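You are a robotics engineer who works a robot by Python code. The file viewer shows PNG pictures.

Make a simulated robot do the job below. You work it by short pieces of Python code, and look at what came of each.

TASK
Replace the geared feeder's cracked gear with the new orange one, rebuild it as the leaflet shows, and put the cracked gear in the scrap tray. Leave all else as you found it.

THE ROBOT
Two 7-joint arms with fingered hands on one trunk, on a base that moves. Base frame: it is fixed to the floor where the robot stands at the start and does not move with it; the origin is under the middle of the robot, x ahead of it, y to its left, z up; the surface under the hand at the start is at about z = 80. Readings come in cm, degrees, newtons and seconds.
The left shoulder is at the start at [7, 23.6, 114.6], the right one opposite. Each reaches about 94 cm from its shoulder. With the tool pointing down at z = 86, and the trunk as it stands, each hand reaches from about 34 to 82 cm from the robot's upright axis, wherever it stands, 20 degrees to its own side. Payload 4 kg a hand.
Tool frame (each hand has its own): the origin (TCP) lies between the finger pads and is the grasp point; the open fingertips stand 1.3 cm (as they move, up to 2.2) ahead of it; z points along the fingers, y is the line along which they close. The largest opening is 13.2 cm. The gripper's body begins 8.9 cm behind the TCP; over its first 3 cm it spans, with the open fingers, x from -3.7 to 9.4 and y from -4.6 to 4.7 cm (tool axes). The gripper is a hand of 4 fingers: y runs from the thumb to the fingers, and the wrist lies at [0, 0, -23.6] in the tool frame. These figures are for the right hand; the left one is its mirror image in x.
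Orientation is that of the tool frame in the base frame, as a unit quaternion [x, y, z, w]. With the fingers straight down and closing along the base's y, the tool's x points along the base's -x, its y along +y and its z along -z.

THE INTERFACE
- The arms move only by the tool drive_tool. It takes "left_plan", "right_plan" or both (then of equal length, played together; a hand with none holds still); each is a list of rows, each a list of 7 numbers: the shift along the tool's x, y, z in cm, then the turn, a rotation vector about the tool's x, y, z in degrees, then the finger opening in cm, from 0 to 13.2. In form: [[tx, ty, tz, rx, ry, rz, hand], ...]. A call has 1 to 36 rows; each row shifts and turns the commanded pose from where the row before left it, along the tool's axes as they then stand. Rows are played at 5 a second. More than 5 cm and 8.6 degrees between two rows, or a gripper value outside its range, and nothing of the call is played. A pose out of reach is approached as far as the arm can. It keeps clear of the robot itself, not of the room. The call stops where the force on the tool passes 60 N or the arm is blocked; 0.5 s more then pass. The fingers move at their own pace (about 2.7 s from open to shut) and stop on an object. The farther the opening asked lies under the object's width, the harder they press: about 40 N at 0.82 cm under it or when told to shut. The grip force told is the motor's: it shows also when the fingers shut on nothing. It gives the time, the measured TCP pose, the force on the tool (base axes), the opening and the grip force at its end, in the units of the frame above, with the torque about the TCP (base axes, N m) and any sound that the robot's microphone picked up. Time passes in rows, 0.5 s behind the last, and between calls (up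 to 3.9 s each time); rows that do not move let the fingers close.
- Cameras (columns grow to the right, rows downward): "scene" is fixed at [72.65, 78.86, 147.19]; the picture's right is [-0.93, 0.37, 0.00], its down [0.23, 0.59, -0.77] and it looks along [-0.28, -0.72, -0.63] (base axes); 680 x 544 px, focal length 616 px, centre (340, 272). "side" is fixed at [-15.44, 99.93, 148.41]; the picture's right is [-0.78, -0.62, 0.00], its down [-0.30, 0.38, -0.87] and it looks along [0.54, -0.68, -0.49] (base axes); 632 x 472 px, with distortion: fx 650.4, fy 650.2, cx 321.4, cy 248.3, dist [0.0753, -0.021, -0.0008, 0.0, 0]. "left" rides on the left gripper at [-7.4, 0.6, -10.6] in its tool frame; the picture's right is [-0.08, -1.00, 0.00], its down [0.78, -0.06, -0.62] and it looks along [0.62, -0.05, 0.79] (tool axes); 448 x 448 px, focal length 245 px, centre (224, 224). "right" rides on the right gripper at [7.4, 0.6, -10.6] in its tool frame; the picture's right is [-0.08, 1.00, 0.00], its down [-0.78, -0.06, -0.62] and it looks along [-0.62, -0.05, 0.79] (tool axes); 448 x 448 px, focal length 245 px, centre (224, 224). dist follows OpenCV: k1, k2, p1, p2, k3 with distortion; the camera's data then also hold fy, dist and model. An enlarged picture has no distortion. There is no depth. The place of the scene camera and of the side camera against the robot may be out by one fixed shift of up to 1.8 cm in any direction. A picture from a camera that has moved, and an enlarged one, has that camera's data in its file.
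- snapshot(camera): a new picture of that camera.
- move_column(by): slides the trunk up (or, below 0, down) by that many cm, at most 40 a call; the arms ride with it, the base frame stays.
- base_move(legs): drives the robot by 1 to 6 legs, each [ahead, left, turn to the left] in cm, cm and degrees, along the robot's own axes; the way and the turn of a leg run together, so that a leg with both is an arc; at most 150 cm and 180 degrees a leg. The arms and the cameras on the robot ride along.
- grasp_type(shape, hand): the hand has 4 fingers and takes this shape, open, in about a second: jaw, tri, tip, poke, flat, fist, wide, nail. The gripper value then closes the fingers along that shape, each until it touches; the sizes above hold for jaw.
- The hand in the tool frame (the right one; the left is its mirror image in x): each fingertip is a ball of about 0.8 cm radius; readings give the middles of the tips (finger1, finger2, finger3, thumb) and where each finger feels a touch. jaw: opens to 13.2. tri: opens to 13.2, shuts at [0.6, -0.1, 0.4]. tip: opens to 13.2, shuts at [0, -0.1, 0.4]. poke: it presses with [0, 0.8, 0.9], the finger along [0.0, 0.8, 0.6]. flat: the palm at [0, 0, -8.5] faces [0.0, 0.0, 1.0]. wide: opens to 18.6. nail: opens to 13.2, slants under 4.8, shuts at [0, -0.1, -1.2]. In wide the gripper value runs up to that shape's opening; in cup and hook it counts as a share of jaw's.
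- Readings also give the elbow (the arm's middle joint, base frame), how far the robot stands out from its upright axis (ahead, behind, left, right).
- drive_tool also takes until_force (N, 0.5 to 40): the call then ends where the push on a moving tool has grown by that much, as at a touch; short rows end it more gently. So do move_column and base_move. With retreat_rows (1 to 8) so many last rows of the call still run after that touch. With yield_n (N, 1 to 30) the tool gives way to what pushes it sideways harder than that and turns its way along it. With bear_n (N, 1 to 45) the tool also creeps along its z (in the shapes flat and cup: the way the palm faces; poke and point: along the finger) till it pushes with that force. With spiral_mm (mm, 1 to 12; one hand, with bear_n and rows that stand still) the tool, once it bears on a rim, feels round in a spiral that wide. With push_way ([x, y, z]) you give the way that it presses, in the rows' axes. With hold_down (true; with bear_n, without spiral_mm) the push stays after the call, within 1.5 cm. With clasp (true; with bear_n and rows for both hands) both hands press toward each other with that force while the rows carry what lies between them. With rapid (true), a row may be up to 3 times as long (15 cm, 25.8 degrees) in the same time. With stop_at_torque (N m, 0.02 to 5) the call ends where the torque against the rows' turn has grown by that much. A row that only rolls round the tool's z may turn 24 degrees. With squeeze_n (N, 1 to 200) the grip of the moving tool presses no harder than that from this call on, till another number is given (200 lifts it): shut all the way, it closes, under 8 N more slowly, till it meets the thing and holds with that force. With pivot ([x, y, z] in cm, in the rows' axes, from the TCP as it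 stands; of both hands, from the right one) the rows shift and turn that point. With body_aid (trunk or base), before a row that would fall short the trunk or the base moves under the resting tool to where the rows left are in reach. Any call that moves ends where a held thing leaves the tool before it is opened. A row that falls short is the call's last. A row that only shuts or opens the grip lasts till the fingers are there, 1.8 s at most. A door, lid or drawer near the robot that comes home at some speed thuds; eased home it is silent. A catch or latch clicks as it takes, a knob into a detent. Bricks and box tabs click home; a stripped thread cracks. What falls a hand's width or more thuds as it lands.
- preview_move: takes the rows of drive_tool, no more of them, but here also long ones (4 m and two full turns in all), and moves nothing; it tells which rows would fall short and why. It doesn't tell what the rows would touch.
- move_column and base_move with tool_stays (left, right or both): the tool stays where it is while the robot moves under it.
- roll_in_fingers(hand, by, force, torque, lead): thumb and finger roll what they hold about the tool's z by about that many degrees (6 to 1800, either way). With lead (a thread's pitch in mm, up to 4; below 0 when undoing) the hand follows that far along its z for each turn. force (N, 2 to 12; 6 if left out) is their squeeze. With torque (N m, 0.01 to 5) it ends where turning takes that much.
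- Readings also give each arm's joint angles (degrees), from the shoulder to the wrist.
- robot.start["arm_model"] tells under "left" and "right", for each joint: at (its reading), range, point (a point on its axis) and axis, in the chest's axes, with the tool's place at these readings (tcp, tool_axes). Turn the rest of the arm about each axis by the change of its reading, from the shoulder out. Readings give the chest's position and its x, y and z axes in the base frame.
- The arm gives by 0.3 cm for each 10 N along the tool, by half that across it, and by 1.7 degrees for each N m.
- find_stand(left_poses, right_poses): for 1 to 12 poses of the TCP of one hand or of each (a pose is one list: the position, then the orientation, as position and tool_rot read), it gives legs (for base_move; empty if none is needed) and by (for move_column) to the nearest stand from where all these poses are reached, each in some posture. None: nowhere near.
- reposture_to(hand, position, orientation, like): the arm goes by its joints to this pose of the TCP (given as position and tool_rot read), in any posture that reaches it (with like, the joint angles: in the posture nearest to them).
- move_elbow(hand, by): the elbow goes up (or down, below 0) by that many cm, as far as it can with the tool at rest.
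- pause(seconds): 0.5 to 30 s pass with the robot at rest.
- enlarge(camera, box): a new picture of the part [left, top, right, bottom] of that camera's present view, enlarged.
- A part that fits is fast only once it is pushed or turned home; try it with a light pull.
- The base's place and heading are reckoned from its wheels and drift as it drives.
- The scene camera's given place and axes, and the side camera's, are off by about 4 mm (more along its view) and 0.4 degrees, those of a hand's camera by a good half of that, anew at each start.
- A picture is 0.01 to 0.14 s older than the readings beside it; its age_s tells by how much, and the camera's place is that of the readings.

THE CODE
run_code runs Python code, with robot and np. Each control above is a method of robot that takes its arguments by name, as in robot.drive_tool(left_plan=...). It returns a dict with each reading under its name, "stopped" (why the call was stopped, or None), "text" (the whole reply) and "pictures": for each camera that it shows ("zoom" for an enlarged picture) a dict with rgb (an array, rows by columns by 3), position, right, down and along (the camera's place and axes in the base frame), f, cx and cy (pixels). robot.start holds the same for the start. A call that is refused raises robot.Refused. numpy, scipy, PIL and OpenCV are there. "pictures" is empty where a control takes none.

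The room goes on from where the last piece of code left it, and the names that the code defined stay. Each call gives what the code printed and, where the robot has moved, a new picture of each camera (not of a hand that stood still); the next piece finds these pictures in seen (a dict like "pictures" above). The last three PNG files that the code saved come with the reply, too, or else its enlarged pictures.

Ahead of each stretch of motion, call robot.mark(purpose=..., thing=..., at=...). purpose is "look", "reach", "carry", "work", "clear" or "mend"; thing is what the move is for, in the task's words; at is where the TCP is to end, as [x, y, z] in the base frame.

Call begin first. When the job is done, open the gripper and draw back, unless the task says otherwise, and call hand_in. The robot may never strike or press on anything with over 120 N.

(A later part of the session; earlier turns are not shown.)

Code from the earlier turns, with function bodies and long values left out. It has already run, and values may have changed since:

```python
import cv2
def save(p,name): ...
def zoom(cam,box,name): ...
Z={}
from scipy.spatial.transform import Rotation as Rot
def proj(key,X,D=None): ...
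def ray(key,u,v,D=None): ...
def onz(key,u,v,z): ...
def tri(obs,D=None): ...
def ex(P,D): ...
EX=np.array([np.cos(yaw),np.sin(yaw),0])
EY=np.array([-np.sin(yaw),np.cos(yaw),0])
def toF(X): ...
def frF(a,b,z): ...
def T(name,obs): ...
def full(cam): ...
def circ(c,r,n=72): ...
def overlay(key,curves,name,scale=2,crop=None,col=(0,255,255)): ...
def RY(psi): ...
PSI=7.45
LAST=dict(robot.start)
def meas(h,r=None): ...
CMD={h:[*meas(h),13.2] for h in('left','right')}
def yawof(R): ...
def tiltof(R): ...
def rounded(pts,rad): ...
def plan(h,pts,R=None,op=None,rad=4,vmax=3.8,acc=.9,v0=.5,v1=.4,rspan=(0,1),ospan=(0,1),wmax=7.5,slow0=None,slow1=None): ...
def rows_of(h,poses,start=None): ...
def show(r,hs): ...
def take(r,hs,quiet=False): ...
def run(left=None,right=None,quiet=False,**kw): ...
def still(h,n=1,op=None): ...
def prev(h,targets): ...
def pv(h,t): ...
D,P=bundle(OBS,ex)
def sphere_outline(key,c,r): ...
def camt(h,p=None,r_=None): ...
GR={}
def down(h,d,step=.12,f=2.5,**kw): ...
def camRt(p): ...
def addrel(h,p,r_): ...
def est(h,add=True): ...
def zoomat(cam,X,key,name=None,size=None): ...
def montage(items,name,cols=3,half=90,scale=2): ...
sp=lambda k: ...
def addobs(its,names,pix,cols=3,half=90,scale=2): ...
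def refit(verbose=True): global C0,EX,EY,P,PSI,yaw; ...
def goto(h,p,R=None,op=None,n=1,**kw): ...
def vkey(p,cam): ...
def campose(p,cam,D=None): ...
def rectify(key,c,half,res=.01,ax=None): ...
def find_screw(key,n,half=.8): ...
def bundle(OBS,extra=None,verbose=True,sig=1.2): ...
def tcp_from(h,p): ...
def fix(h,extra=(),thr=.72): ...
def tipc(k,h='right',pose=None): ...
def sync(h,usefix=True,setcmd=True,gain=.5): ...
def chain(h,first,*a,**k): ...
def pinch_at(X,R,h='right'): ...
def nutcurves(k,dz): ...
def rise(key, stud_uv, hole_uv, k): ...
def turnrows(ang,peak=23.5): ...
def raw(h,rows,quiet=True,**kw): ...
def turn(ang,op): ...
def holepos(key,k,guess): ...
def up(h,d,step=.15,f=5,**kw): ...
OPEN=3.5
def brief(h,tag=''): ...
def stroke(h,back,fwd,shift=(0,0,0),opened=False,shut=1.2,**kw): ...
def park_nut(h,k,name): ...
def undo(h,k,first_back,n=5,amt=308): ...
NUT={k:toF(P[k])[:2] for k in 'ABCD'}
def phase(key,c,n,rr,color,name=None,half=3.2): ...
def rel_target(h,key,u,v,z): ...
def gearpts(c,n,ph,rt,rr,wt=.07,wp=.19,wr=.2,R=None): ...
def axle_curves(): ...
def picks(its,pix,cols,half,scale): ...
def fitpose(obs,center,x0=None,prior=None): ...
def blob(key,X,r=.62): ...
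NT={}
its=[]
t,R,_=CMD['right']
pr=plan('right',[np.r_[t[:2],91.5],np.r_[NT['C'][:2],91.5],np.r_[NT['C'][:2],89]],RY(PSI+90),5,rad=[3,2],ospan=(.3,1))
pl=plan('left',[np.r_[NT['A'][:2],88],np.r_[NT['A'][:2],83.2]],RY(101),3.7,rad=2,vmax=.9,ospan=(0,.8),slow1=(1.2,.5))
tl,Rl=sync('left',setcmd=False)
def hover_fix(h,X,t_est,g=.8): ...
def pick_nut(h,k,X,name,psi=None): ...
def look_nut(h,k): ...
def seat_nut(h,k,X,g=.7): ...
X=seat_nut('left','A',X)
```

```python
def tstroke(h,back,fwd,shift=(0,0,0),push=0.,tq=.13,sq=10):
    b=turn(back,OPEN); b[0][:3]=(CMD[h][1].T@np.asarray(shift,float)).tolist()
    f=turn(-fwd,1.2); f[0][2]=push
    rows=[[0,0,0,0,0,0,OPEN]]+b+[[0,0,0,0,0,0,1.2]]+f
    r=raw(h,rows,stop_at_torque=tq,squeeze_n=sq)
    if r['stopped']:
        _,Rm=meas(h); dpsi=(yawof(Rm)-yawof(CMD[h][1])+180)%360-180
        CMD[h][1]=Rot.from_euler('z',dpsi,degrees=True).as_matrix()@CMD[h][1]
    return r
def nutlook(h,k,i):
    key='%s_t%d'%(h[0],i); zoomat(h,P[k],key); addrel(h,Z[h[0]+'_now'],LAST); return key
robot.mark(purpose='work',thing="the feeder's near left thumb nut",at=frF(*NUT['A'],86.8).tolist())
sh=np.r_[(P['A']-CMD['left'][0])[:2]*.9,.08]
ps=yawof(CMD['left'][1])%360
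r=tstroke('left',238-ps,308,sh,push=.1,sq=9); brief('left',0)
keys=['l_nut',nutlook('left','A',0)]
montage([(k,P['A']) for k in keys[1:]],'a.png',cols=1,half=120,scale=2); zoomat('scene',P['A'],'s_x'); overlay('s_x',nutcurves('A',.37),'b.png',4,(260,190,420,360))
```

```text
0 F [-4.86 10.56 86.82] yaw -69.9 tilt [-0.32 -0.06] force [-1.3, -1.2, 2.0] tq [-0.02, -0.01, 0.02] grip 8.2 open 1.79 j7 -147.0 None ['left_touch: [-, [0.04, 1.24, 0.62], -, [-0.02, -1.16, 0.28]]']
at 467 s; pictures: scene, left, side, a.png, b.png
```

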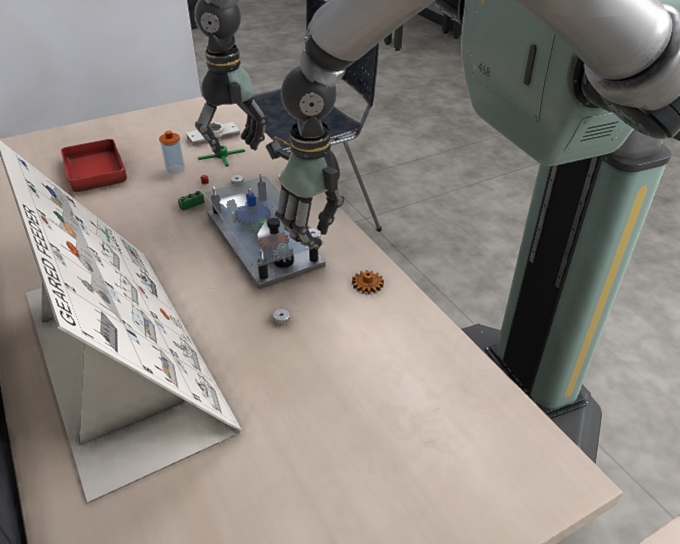

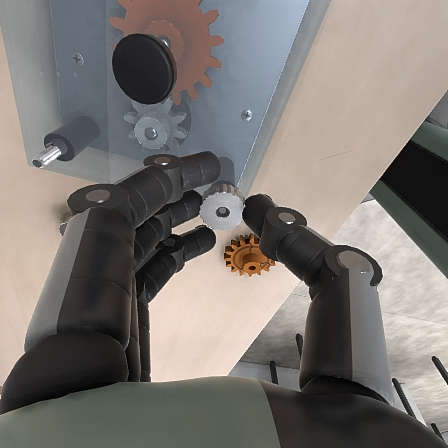

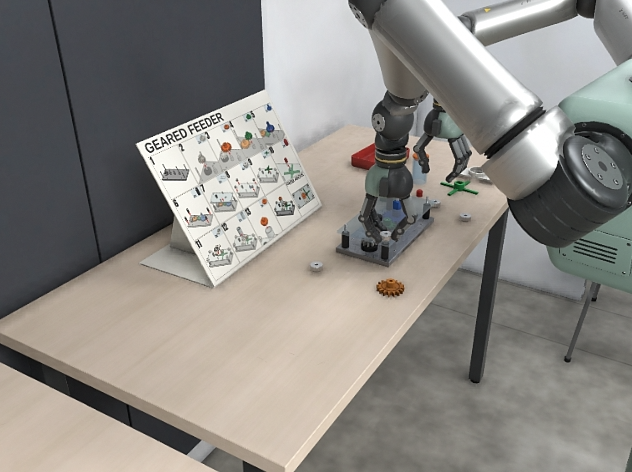

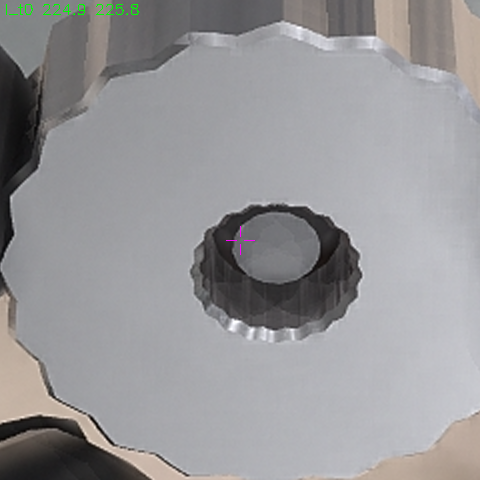

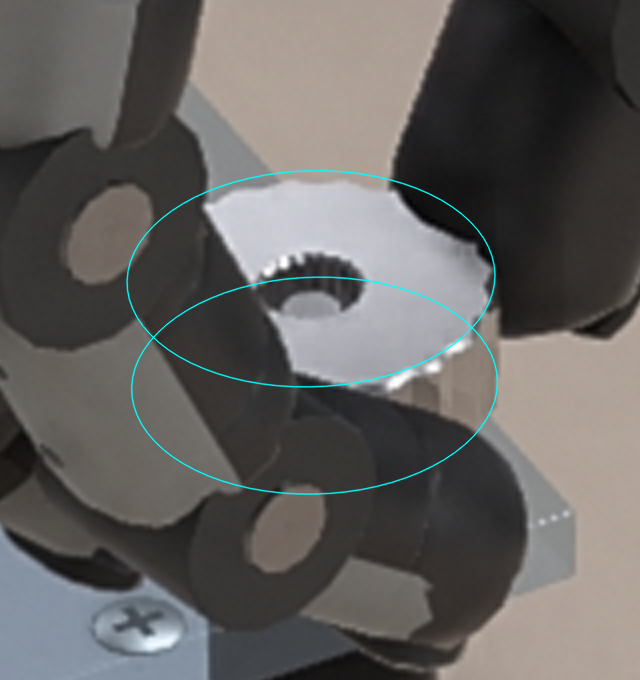

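```python
def run_down(h,k,dz=(.04,.04,.03,0,0),i0=1):
    keys=[]
    for i,z in enumerate(dz):
        r=tstroke(h,308,308,[0,0,-z],sq=12); brief(h,i0+i); keys.append(nutlook(h,k,i0+i))
        if r['stopped']: break
    montage([(x,P[k]) for x in keys],'a.png',cols=len(keys),half=100,scale=1)
    return r
r=run_down('left','A',dz=(.04,.04,.03,0))
zoomat('scene',P['A'],'s_x'); overlay('s_x',nutcurves('A',-.03),'b.png',4,(260,190,420,360))
```

```text
1 F [-4.87 10.62 86.7 ] yaw -69.9 tilt [-0.13 -0.19] force [-3.5, -0.9, 0.3] tq [0.0, -0.03, 0.02] grip 12.0 open 1.8 j7 -147.8 None ['left_touch: [-, [0.0, 1.42, 0.62], -, [-0.07, -1.07, 0.31]]']
2 F [-4.82 10.61 86.7 ] yaw -69.9 tilt [-0.35  0.1 ] force [-3.9, -1.8, 0.3] tq [0.04, 0.01, 0.0] grip 12.5 open 1.73 j7 -147.3 None ['left_touch: [-, [0.04, 1.42, 0.6], -, [0.09, -1.1, 0.27]]']
3 F [-4.84 10.58 86.65] yaw -70.0 tilt [-0.23 -0.12] force [-5.2, -0.5, -0.6] tq [0.03, -0.07, 0.01] grip 12.4 open 1.66 j7 -148.3 None ['left_touch: [-, [0.04, 1.53, 0.97], -, [0.04, -1.04, 0.29]]']
4 F [-4.81 10.4  86.74] yaw -70.2 tilt [-0.39 -0.15] force [-2.6, -5.5, -0.3] tq [0.0, -0.03, 0.16] grip 12.0 open 1.72 j7 -147.9 None ['left_touch: [-, [0.1, 1.36, 0.62], -, [0.1, -1.12, 0.27]]']
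at 506 s; pictures: scene, side, a.png, b.png
```

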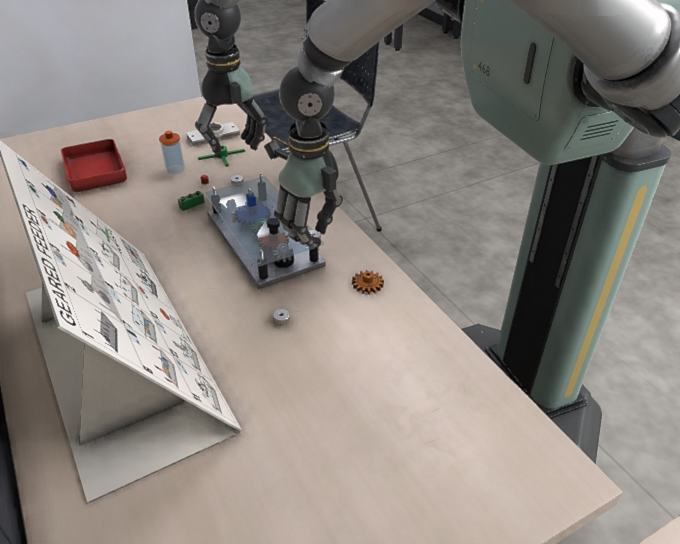

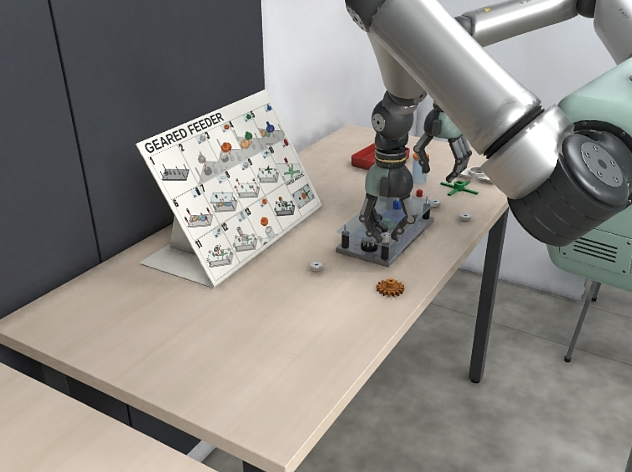

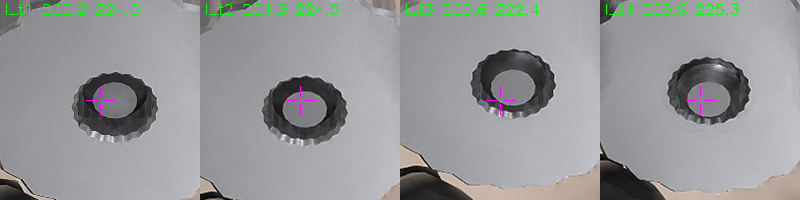

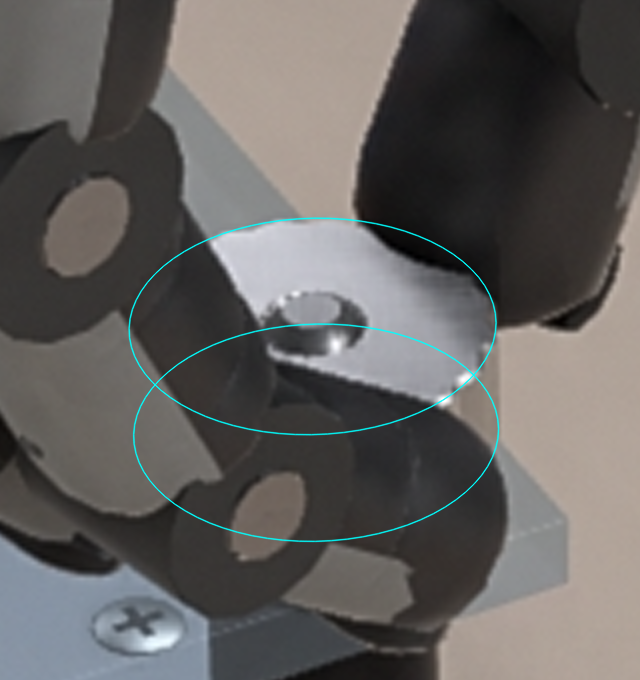

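```python
print('now',rise('l_t4',(708,100),(709,91),'A'),'at first',rise('l3A',(90,90),(90,83.5),'A'))
r=raw('left',[[0,0,0,0,0,1.5,1.2]]*8+[[0,0,0,0,0,0,1.2]]*2,stop_at_torque=.08,squeeze_n=18); brief('left','snug')
k=nutlook('left','A',5); montage([('l_t4',P['A']),(k,P['A'])],'a.png',cols=2,half=160,scale=2)
```

```text
now -0.13798724758846342 at first -0.12040418818621913
snug F [-4.79 10.38 86.7 ] yaw -82.1 tilt [-0.37 -0.59] force [-2.8, -8.1, -0.2] tq [-0.03, 0.0, 0.17] grip 15.2 open 1.51 j7 -158.9 None ['left_touch: [-, [0.16, 1.3, 0.59], -, [0.26, -1.09, 0.41]]']
at 510 s; pictures: scene, left, side, a.png
```

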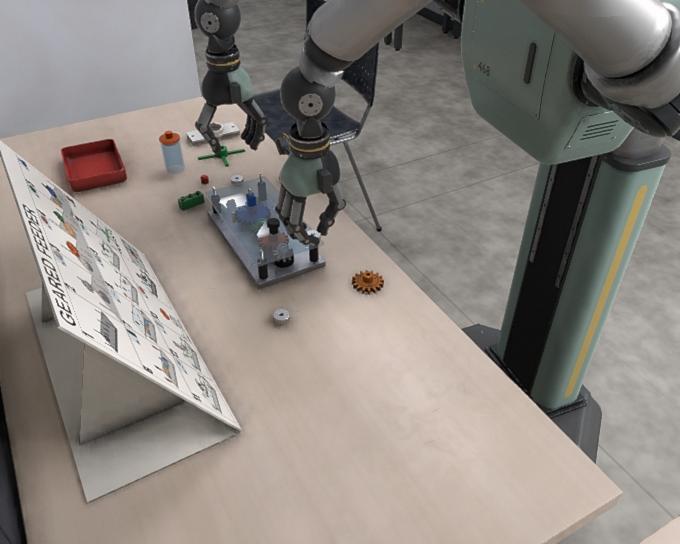

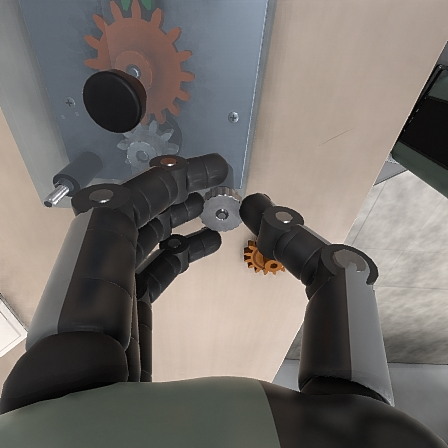

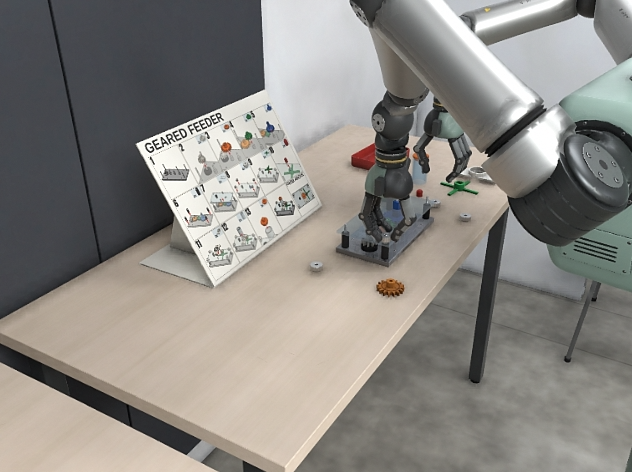

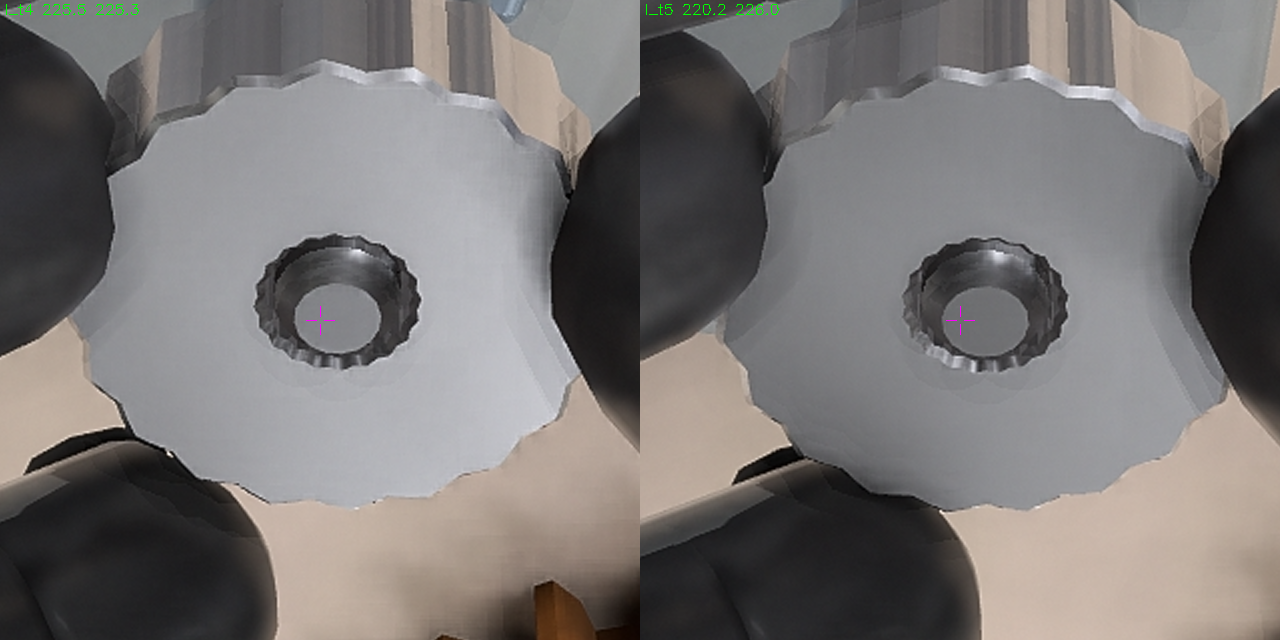

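```python
t,R,_=CMD['left']
robot.mark(purpose='clear',thing="the feeder's near left thumb nut",at=np.r_[NT['B'][:2],89].tolist())
r=raw('left',[[0,0,0,0,0,0,OPEN]]); sync('left',gain=.8)
t=CMD['left'][0]
zoomat('right',NT['C'],'r_x'); NT['C']=blob('r_x',NT['C']); print(toF(NT['C']))
CMD['right'][0]+=np.array([-.15,-.3,.02])
pl=plan('left',[np.r_[t[:2],90.5],np.r_[NT['B'][:2],90.5],np.r_[NT['B'][:2],88.5]],RY(30),3.7,rad=[2.5,1.5],rspan=(.1,1),wmax=8.3)
robot.mark(purpose='reach',thing="the feeder's far right thumb nut",at=np.r_[NT['C'][:2],81.55].tolist())
pr=plan('right',[np.r_[NT['C'][:2],86],np.r_[NT['C'][:2],83.2]],RY(PSI+90),3.7,rad=1,vmax=.7,ospan=(0,.6),slow1=(1.2,.5))
print(len(pl),len(pr)); r=run(left=pl,right=pr,quiet=True); tr,Rr=sync('right',setcmd=False); brief('left')
def nut_on_table(h,k):
    key=h[0]+'_x'; zoomat(h,NT[k],key,None,120); tc,_=tcp_from(h,Z[key]); X=blob(key,NT[k]); overlay(key,[circ(X,.35),circ(X,1.25)],'a.png',1)
    print('nut',toF(X),'before',toF(NT[k]),'camera tcp',toF(tc)); return X,tc
X,tc=nut_on_table('right','C')
```

```text
fix left ['scFL'] [ 0.04 -0.    0.02  0.   -0.03 -0.01] cost 0.2
    est left [46.65  0.58 86.87] F [-4.75 10.17 86.87] yaw -82.33 tilt [-0.38 -0.48] vs cmd [-0.11 -0.56  0.03] vs read [ 0.02 -0.02 -0.03]
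[ -3.03 -20.17  81.22]
16 10
    fix right ['scNL', 'scFL', 'scFR'] [-0.01 -0.08 -0.03  0.01  0.04  0.01] cost 1.3
    est right [ 52.4  -29.09  83.13] F [ -2.91 -20.    83.13] yaw 97.60 tilt [0.   0.22] vs cmd [ 0.09  0.19 -0.07] vs read [ 0.08 -0.09  0.02]
 F [ 6.06 20.69 88.37] yaw 29.9 tilt [-0.22 -0.06] force [-0.1, -0.4, -0.7] tq [0.01, 0.02, -0.03] grip 0.0 open 3.77 j7 -77.2 None []
nut [ -3.04 -20.    81.22] before [ -3.03 -20.17  81.22] camera tcp [ -2.91 -20.    83.13]
at 517 s; pictures: scene, right, left, side, a.png
```

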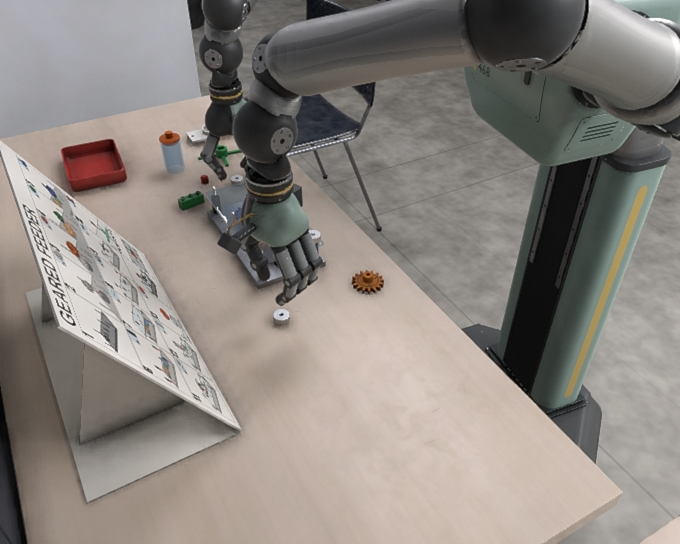

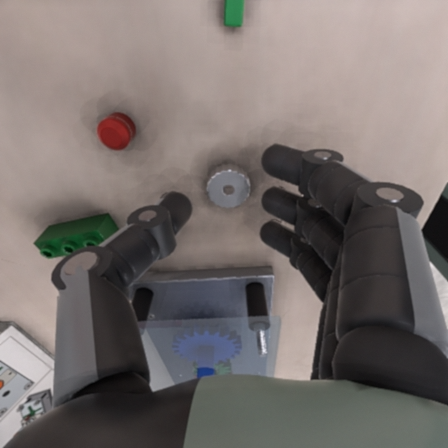

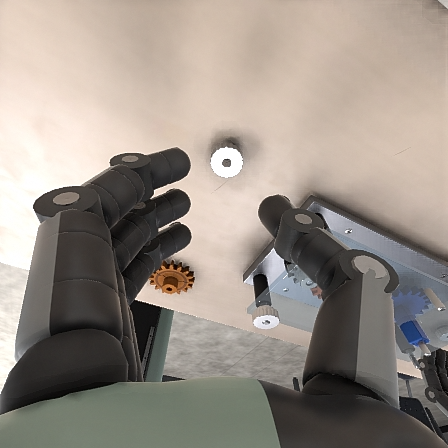

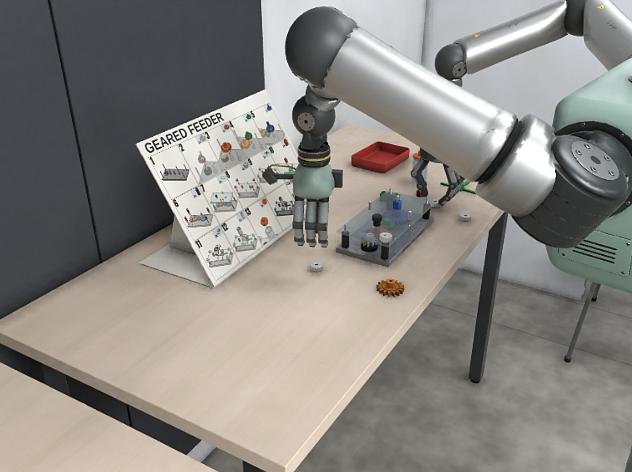

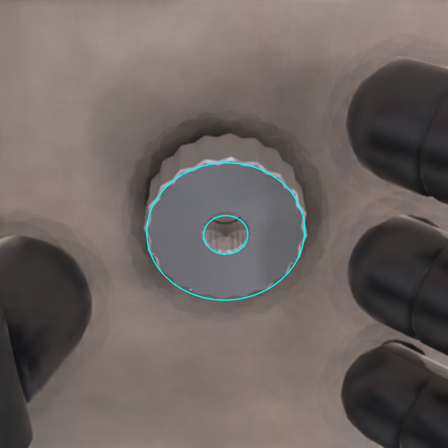

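```python
def look_nut(h,k):
    t,R=sync(h,setcmd=False); key=h[0]+'_nut'
    zoomat(h,t-[0,0,.8],key,None,120); tc,Rc=tcp_from(h,Z[key])
    X=blob(key,tc+.15*R[:,1]-[0,0,.17]); print('nut top',toF(X),'stud',toF(P[k]),'in tool',Rc.T@(X-tc))
    cv=[circ(X,.35),circ(X,1.25),circ(X-[0,0,.9],1.25),circ(P[k],.17),circ(np.r_[P[k][:2],85.25],.3),circ(np.r_[P[k][:2],84.65],.3)]
    zoomat('scene',X,'s_nut'); zoomat('side',X,'d_nut')
    overlay(key,cv,'a.png',1.6); overlay('s_nut',cv,'b.png',4,(260,210,420,380)); overlay('d_nut',cv,'c.png',4,(236,175,396,335))
    return X
hover_fix('right',X,tc,.9)
X=pick_nut('right','C',X-.12*CMD['right'][1][:,1],"the feeder's far right thumb nut",psi=115)
```

```text
at nut F [ -2.94 -19.83  81.48] yaw 97.5 tilt [0.06 0.25] force [0.0, -0.9, 0.2] tq [-0.03, -0.03, -0.03] grip 0.0 open 3.47 j7 -41.9 None []
shut F [ -2.95 -19.82  81.48] yaw 97.5 tilt [0.06 0.25] force [0.1, 0.4, -0.8] tq [0.03, 0.02, -0.05] grip 7.7 open 2.01 j7 -41.9 None ['right_touch: [-, [0.12, 1.45, 0.51], -, [0.21, -0.94, 0.3]]']
over stud F [  4.79 -10.62  88.5 ] yaw 115.2 tilt [0.18 0.29] force [0.5, 0.0, 0.1] tq [-0.02, 0.0, 0.0] grip 8.2 open 1.82 j7 -55.1 None ['right_touch: [-, [0.03, 1.35, 0.59], -, [0.1, -1.08, 0.4]]']
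    fix right ['scNL'] [-0.02 -0.02 -0.01 -0.03  0.    0.03] cost 0.2
    est right [ 58.86 -18.81  88.52] F [  4.83 -10.65  88.52] yaw 115.19 tilt [0.19 0.41] vs cmd [ 0.08  0.03 -0.03] vs read [ 0.04 -0.02  0.02]
nut top [  4.72 -10.9   88.36] stud [  4.6  -10.71  86.57] in tool [0.17 0.21 0.17]
at 524 s; pictures: scene, right, side, a.png, b.png, c.png
```

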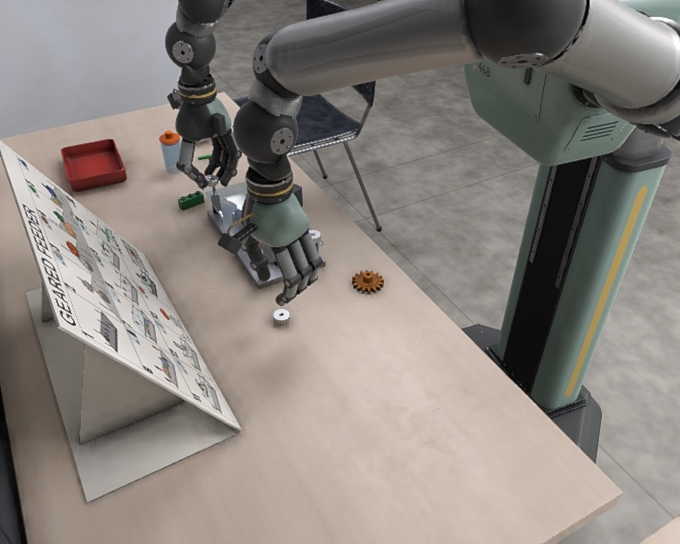

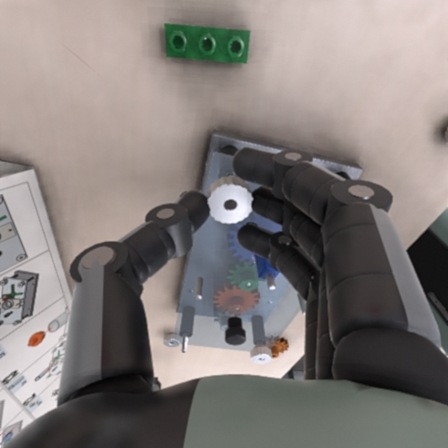

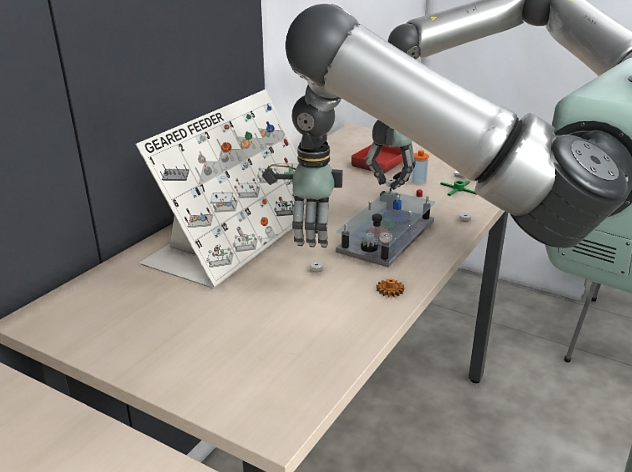

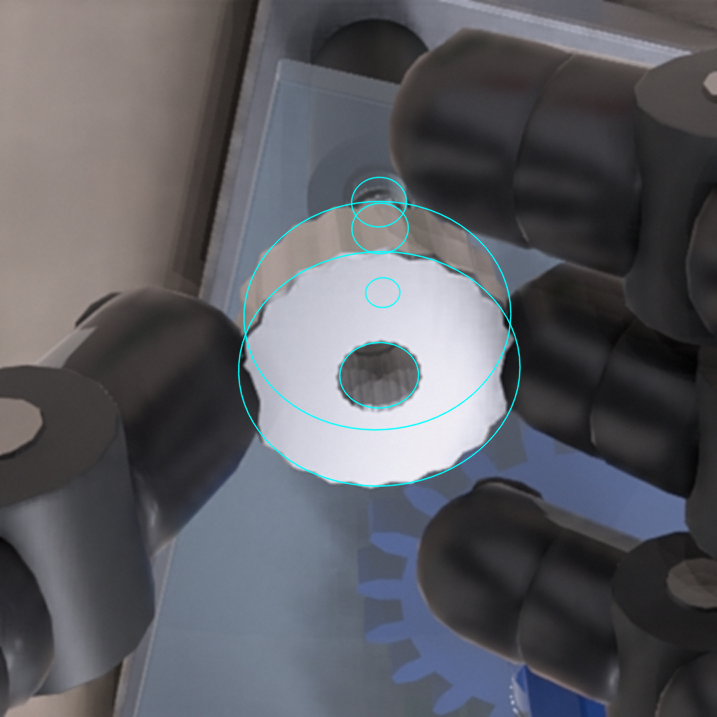

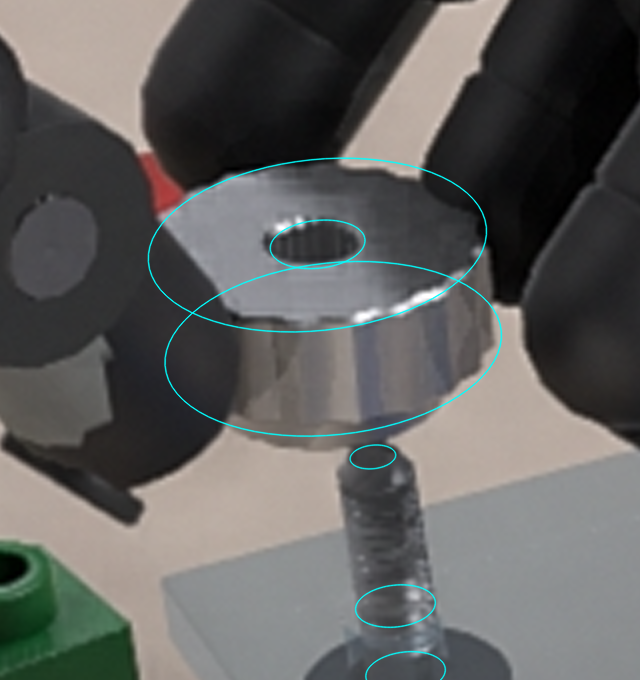

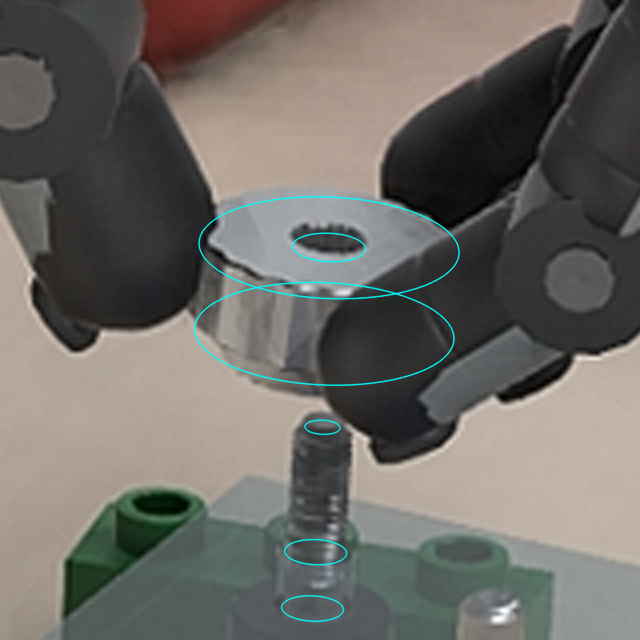

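```python
X=T('nut',[('r_nut',379/1.6,376/1.6),('s_nut',260+314/4,210+240/4),('d_nut',236+329/4,175+238/4)])
X=seat_nut('right','C',X,.8)
```

```text
nut [  4.74 -10.93  88.42] [ 58.81 -19.1   88.42] [array([-0.5,  0.2]), array([-0.2, -0.8]), array([-0. ,  0.7])]
    fix right ['scNL', 'scFL'] [-0.02 -0.01 -0.02 -0.02  0.02  0.  ] cost 0.3
    est right [ 58.78 -18.58  86.9 ] F [  4.78 -10.41  86.9 ] yaw 115.19 tilt [0.14 0.22] vs cmd [0.13 0.1  0.23] vs read [0.04 0.04 0.09]
seat F [  4.73 -10.45  86.81] yaw 115.2 tilt [0.12 0.19] force [0.0, 0.1, 1.9] tq [-0.03, 0.08, 0.0] grip 8.1 open 1.87 j7 -54.6 stopped in row 14 (right hand): the force on the tool changed by as much as was asked; the commanded pose now lies on the row's line, as far along as the tool got ['right_touch: [-, [0.13, 1.48, 0.62], -, [0.14, -1.03, 0.16]]']
    fix right ['scNL', 'scFL'] [-0.02 -0.01 -0.02 -0.02  0.02  0.  ] cost 0.2
    est right [ 58.78 -18.59  86.9 ] F [  4.78 -10.42  86.9 ] yaw 115.19 tilt [0.14 0.22] vs cmd [ 0. -0. -0.] vs read [0.04 0.03 0.09]
nut top [  4.55 -10.59  86.73] stud [  4.6  -10.71  86.57] in tool [0.1  0.28 0.17]
at 527 s; pictures: scene, right, side, a.png, b.png, c.png
```

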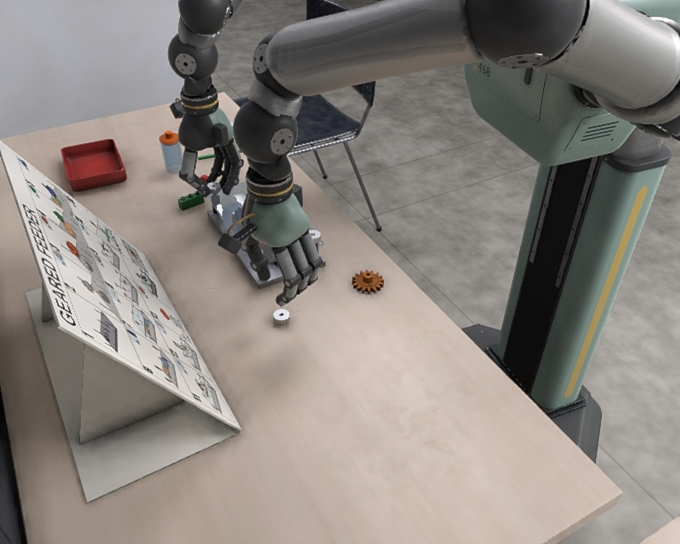

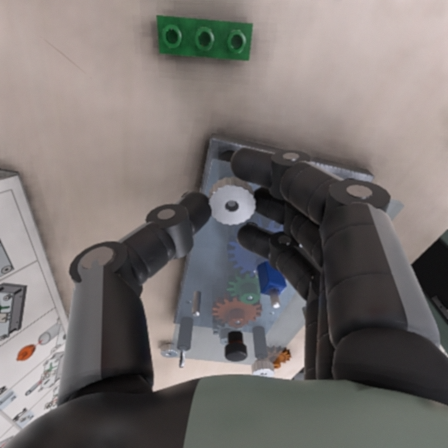

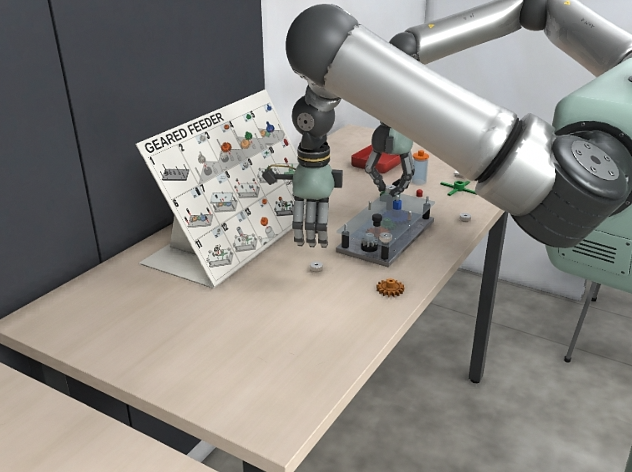

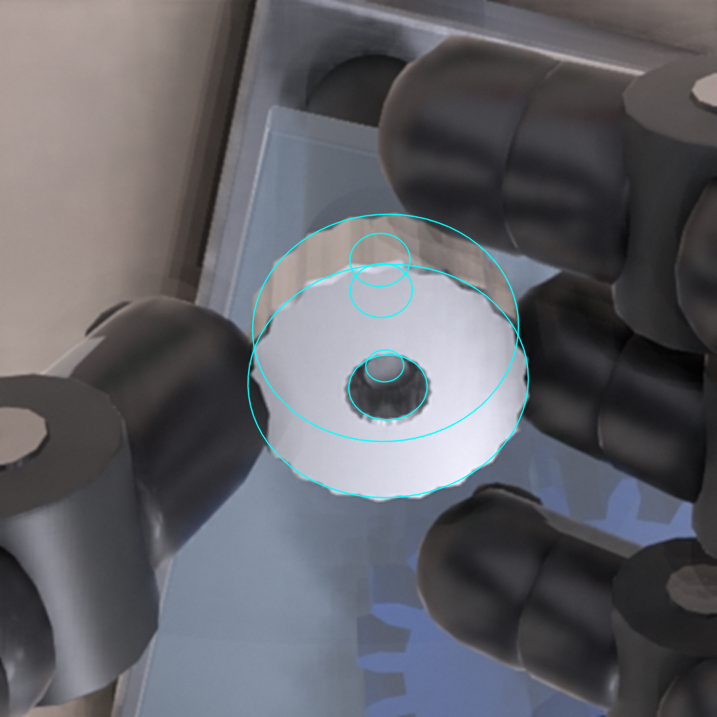

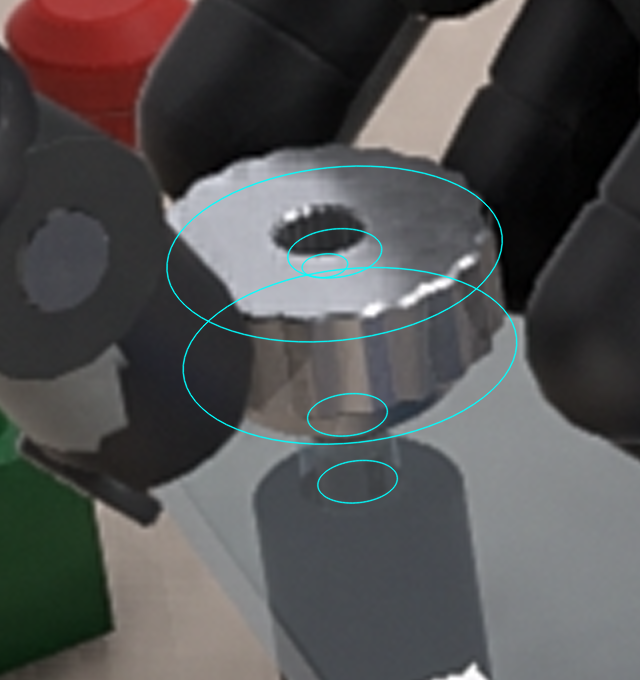

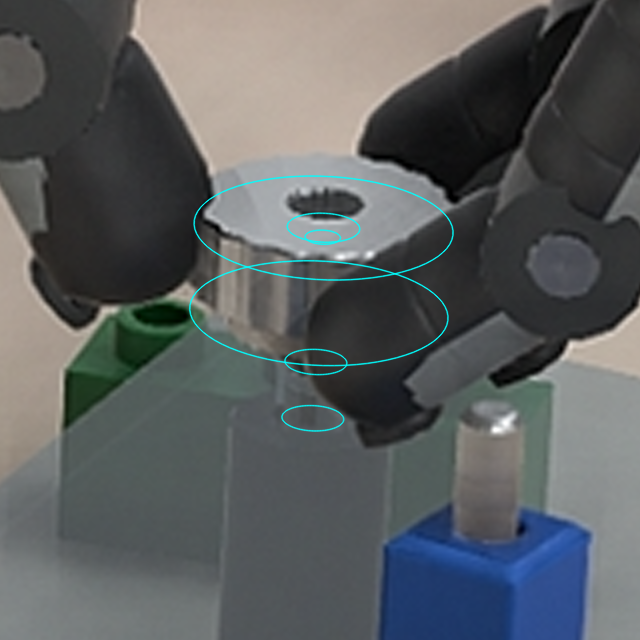

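```python
def fixyaw(h):
    _,Rm=meas(h); dpsi=(yawof(Rm)-yawof(CMD[h][1])+180)%360-180
    CMD[h][1]=Rot.from_euler('z',dpsi,degrees=True).as_matrix()@CMD[h][1]
def last_stroke(h,amt=250,sq=16):
    r=raw(h,[[0,0,0,0,0,0,OPEN]]+turn(amt,OPEN)+[[0,0,0,0,0,0,1.2]],squeeze_n=sq)
    st=[7,15]+[20]*int((amt-22)//20)
    r=raw(h,[[0,0,0,0,0,s,1.2] for s in st],stop_at_torque=.11,quiet=True)
    if r['stopped']: fixyaw(h)
    brief(h,'last'); return r
def tighten(h,k,top,name):
    robot.mark(purpose='work',thing=name,at=frF(*NUT[k],86.75).tolist())
    c=CMD[h][0]; sh=np.r_[(P[k]-c)[:2]*.85,87.12-c[2]]; ps=(yawof(CMD[h][1])+110)%360-110
    r=tstroke(h,top-ps,308,sh,push=.1,sq=9); brief(h,0); keys=[nutlook(h,k,0)]
    for i,z in enumerate((.08,.07,.06)):
        if r['stopped'] or abs(LAST[h+'_ft_torque'][2])>.1: break
        r=tstroke(h,308,308,[0,0,-z],sq=12); brief(h,i+1); keys.append(nutlook(h,k,i+1))
    montage([(x,P[k]) for x in keys],'a.png',cols=len(keys),half=100,scale=1)
    return r
r=tighten('right','C',213,"the feeder's far right thumb nut")
```

```text
0 F [  4.57 -10.61  87.03] yaw -95.1 tilt [0.33 0.15] force [-2.6, 0.0, 0.7] tq [-0.02, 0.02, 0.03] grip 9.4 open 1.92 j7 153.3 None ['right_touch: [-, [0.01, 1.31, 0.61], -, [-0.04, -1.16, 0.31]]']
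1 F [  4.56 -10.64  86.92] yaw -95.1 tilt [0.01 0.32] force [-3.1, 1.3, 0.3] tq [0.04, -0.05, 0.03] grip 11.6 open 1.72 j7 153.6 None ['right_touch: [-, [0.04, 1.35, 0.65], -, [-0.01, -1.28, 0.35]]']
2 F [  4.52 -10.51  86.78] yaw -95.1 tilt [-0.06  0.41] force [-4.7, 2.1, -0.5] tq [0.01, 0.01, 0.04] grip 12.3 open 1.77 j7 153.4 None ['right_touch: [-, [0.03, 1.4, 0.6], -, [0.01, -1.09, 0.33]]']
3 F [  4.51 -10.52  86.74] yaw -94.9 tilt [0.09 0.24] force [-4.6, 1.6, -0.6] tq [0.01, 0.0, 0.01] grip 12.0 open 1.76 j7 153.6 None ['right_touch: [-, [-0.01, 1.27, 0.49], -, [0.02, -1.15, 0.32]]']
at 564 s; pictures: scene, right, side, a.png
```

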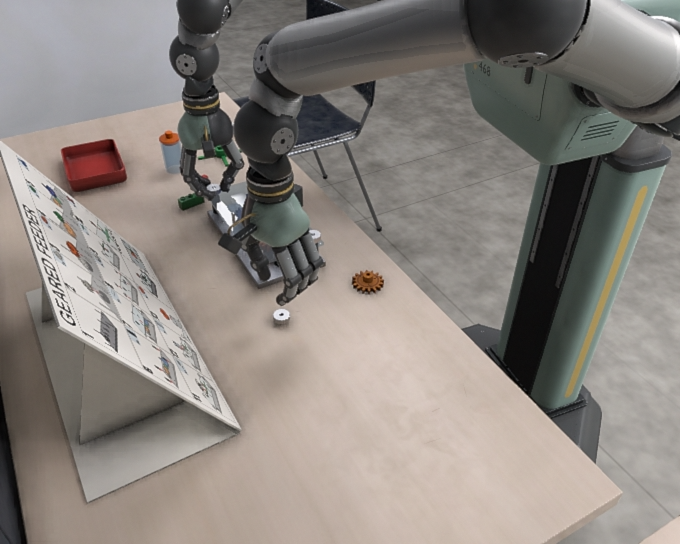

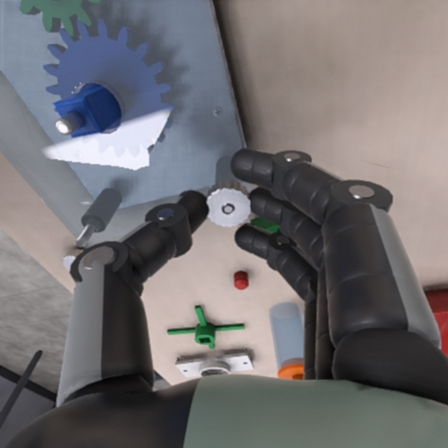

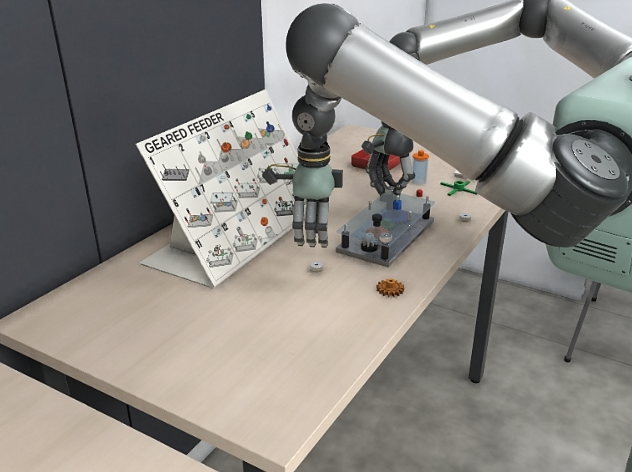

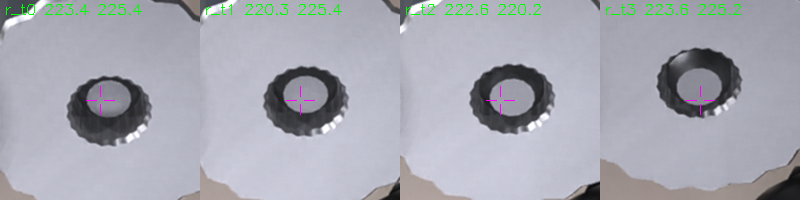

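```python
print({h:(toF(CMD[h][0]).round(2), yawof(CMD[h][1]), CMD[h][2]) for h in CMD})
```

```text
{'left': (array([ 5.85, 20.18, 88.5 ]), np.float64(30.000000000000025), np.float64(3.7)), 'right': (array([  4.63, -10.67,  86.81]), np.float64(-94.99999265468422), 1.2)}
at 564 s; pictures: none, as the robot has not moved
```

```python
print({k:toF(v).round(2) for k,v in P.items()})
print(GR)
```

```text
{'A': array([-4.61, 10.72, 86.57]), 'B': array([ 4.61, 10.71, 86.57]), 'C': array([  4.6 , -10.71,  86.57]), 'D': array([ -4.6 , -10.72,  86.59]), 'pinN': array([-4.8 , -0.48, 87.17]), 'pinF': array([ 4.81, -0.49, 87.18]), 'lid': array([-0.09, -0.51, 94.96]), 'knob': array([-0.01,  5.43, 87.33]), 'newg': array([-1.19, 50.03, 81.97]), 'scNL': array([-5.01,  6.91, 81.24]), 'scFL': array([ 5.  ,  6.9 , 81.24]), 'scFR': array([ 5.  , -7.11, 81.24]), 'scNR': array([-5.01, -7.1 , 81.25]), 'axle': array([ 0.01, -4.5 , 88.19]), 'gax': array([ 0.01,  4.63, 84.26])}
{'tube': [array([52.6 , -9.32, 92.54]), array([[-0.99, -0.13,  0.  ],
       [-0.13,  0.99, -0.  ],
       [-0.  , -0.  , -1.  ]]), [[2.37, 1.85, 0.35], [-0.01, 2.76, 0.61], [-2.33, 1.85, 0.41], [-0.04, -2.38, 0.35]]], 'tube_down': [array([ 62.72, -39.72,  86.03]), array([[-0.99, -0.13,  0.  ],
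       [-0.13,  0.99, -0.  ],
       [-0.  , -0.  , -1.  ]])], 'bridge': [array([52.78, -9.53, 86.6 ]), array([[ 0.13, -0.99,  0.  ],
       [-0.99, -0.13, -0.  ],
       [ 0.  , -0.  , -1.  ]])], 'bridge_down': [array([ 52.39, -51.31,  81.41]), array([[ 0.13, -0.99, -0.  ],
       [-0.99, -0.13, -0.  ],
       [ 0.  ,  0.  , -1.  ]])], 'red': [array([ 53.34, -13.53,  88.54]), array([[ 0.13, -0.99, -0.  ],
       [-0.99, -0.13,  0.  ],
       [-0.  ,  0.  , -1.  ]])], 'red_down': [array([ 58.44, -32.16,  81.54]), array([[ 0.13, -0.99,  0.  ],
       [-0.99, -0.13, -0.  ],
       [ 0.  , -0.  , -1.  ]])], 'rotor': [array([ 53.24, -13.34,  87.06]), array([[-0.43, -0.9 ,  0.  ],
       [-0.9 ,  0.43,  0.01],
       [-0.01,  0.  , -1.  ]])], 'rotor_down': [array([ 52.65, -41.77,  81.95]), array([[-0.43, -0.9 ,  0.  ],
       [-0.9 ,  0.43,  0.01],
       [-0.01,  0.  , -1.  ]])], 'D_down': [array([ 43.02, -26.69,  81.46]), array([[ 0.76,  0.64,  0.  ],
       [ 0.64, -0.76, -0.  ],
       [ 0.  ,  0.  , -1.  ]])], 'C_down': [array([ 52.2 , -29.02,  81.61]), array([[ 0.84,  0.54, -0.  ],
       [ 0.54, -0.84,  0.  ],
       [ 0.  , -0.  , -1.  ]])], 'A_down': [array([48.49, 10.81, 81.68]), array([[ 0.53,  0.85, -0.  ],
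       [ 0.85, -0.53,  0.  ],
       [ 0.  , -0.  , -1.  ]])], 'B_down': [array([55.52, 12.16, 81.54]), array([[ 0.33,  0.95,  0.  ],
       [ 0.95, -0.33,  0.  ],
       [ 0.  ,  0.  , -1.  ]])], 'plate': [array([52.71, -8.64, 85.48]), array([[ 0.13, -0.99,  0.  ],
       [-0.99, -0.13,  0.  ],
       [-0.  , -0.  , -1.  ]])], 'plate_cmd': [array([52.7 , -8.63, 85.32]), array([[ 0.13, -0.99,  0.  ],
       [-0.99, -0.13, -0.  ],
       [-0.  ,  0.  , -1.  ]])], 'old': [array([52.06, -4.35, 84.72]), array([[ 0.13, -0.99,  0.  ],
       [-0.99, -0.13,  0.  ],
       [-0.  , -0.  , -1.  ]])], 'old_down': [array([40.29,  8.65, 82.22]), array([[ 0.13, -0.99, -0.  ],
       [-0.99, -0.13,  0.  ],
       [-0.  ,  0.  , -1.  ]])], 'new': [array([37.24, 38.34, 82.28]), array([[ 0.1 , -0.99, -0.  ],
       [-0.99, -0.1 , -0.  ],
       [ 0.  ,  0.  , -1.  ]])]}
at 564 s; pictures: none, as the robot has not moved
```

```python
robot.mark(purpose='work',thing='nut C',at=frF(*NUT['C'],86.7).tolist())
r=last_stroke('right')
k=nutlook('right','C',5)
montage([('r_t3',P['C']),(k,P['C'])],'a.png',cols=2,half=120,scale=2)
```

```text
last F [  4.33 -10.73  86.69] yaw -87.0 tilt [-0.25  0.07] force [-5.7, -1.2, -0.4] tq [-0.03, -0.04, 0.07] grip 15.1 open 1.46 j7 145.8 None ['right_touch: [-, [-0.03, 1.41, 0.62], -, [0.03, -1.0, 0.25]]']
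at 574 s; pictures: scene, right, side, a.png
```

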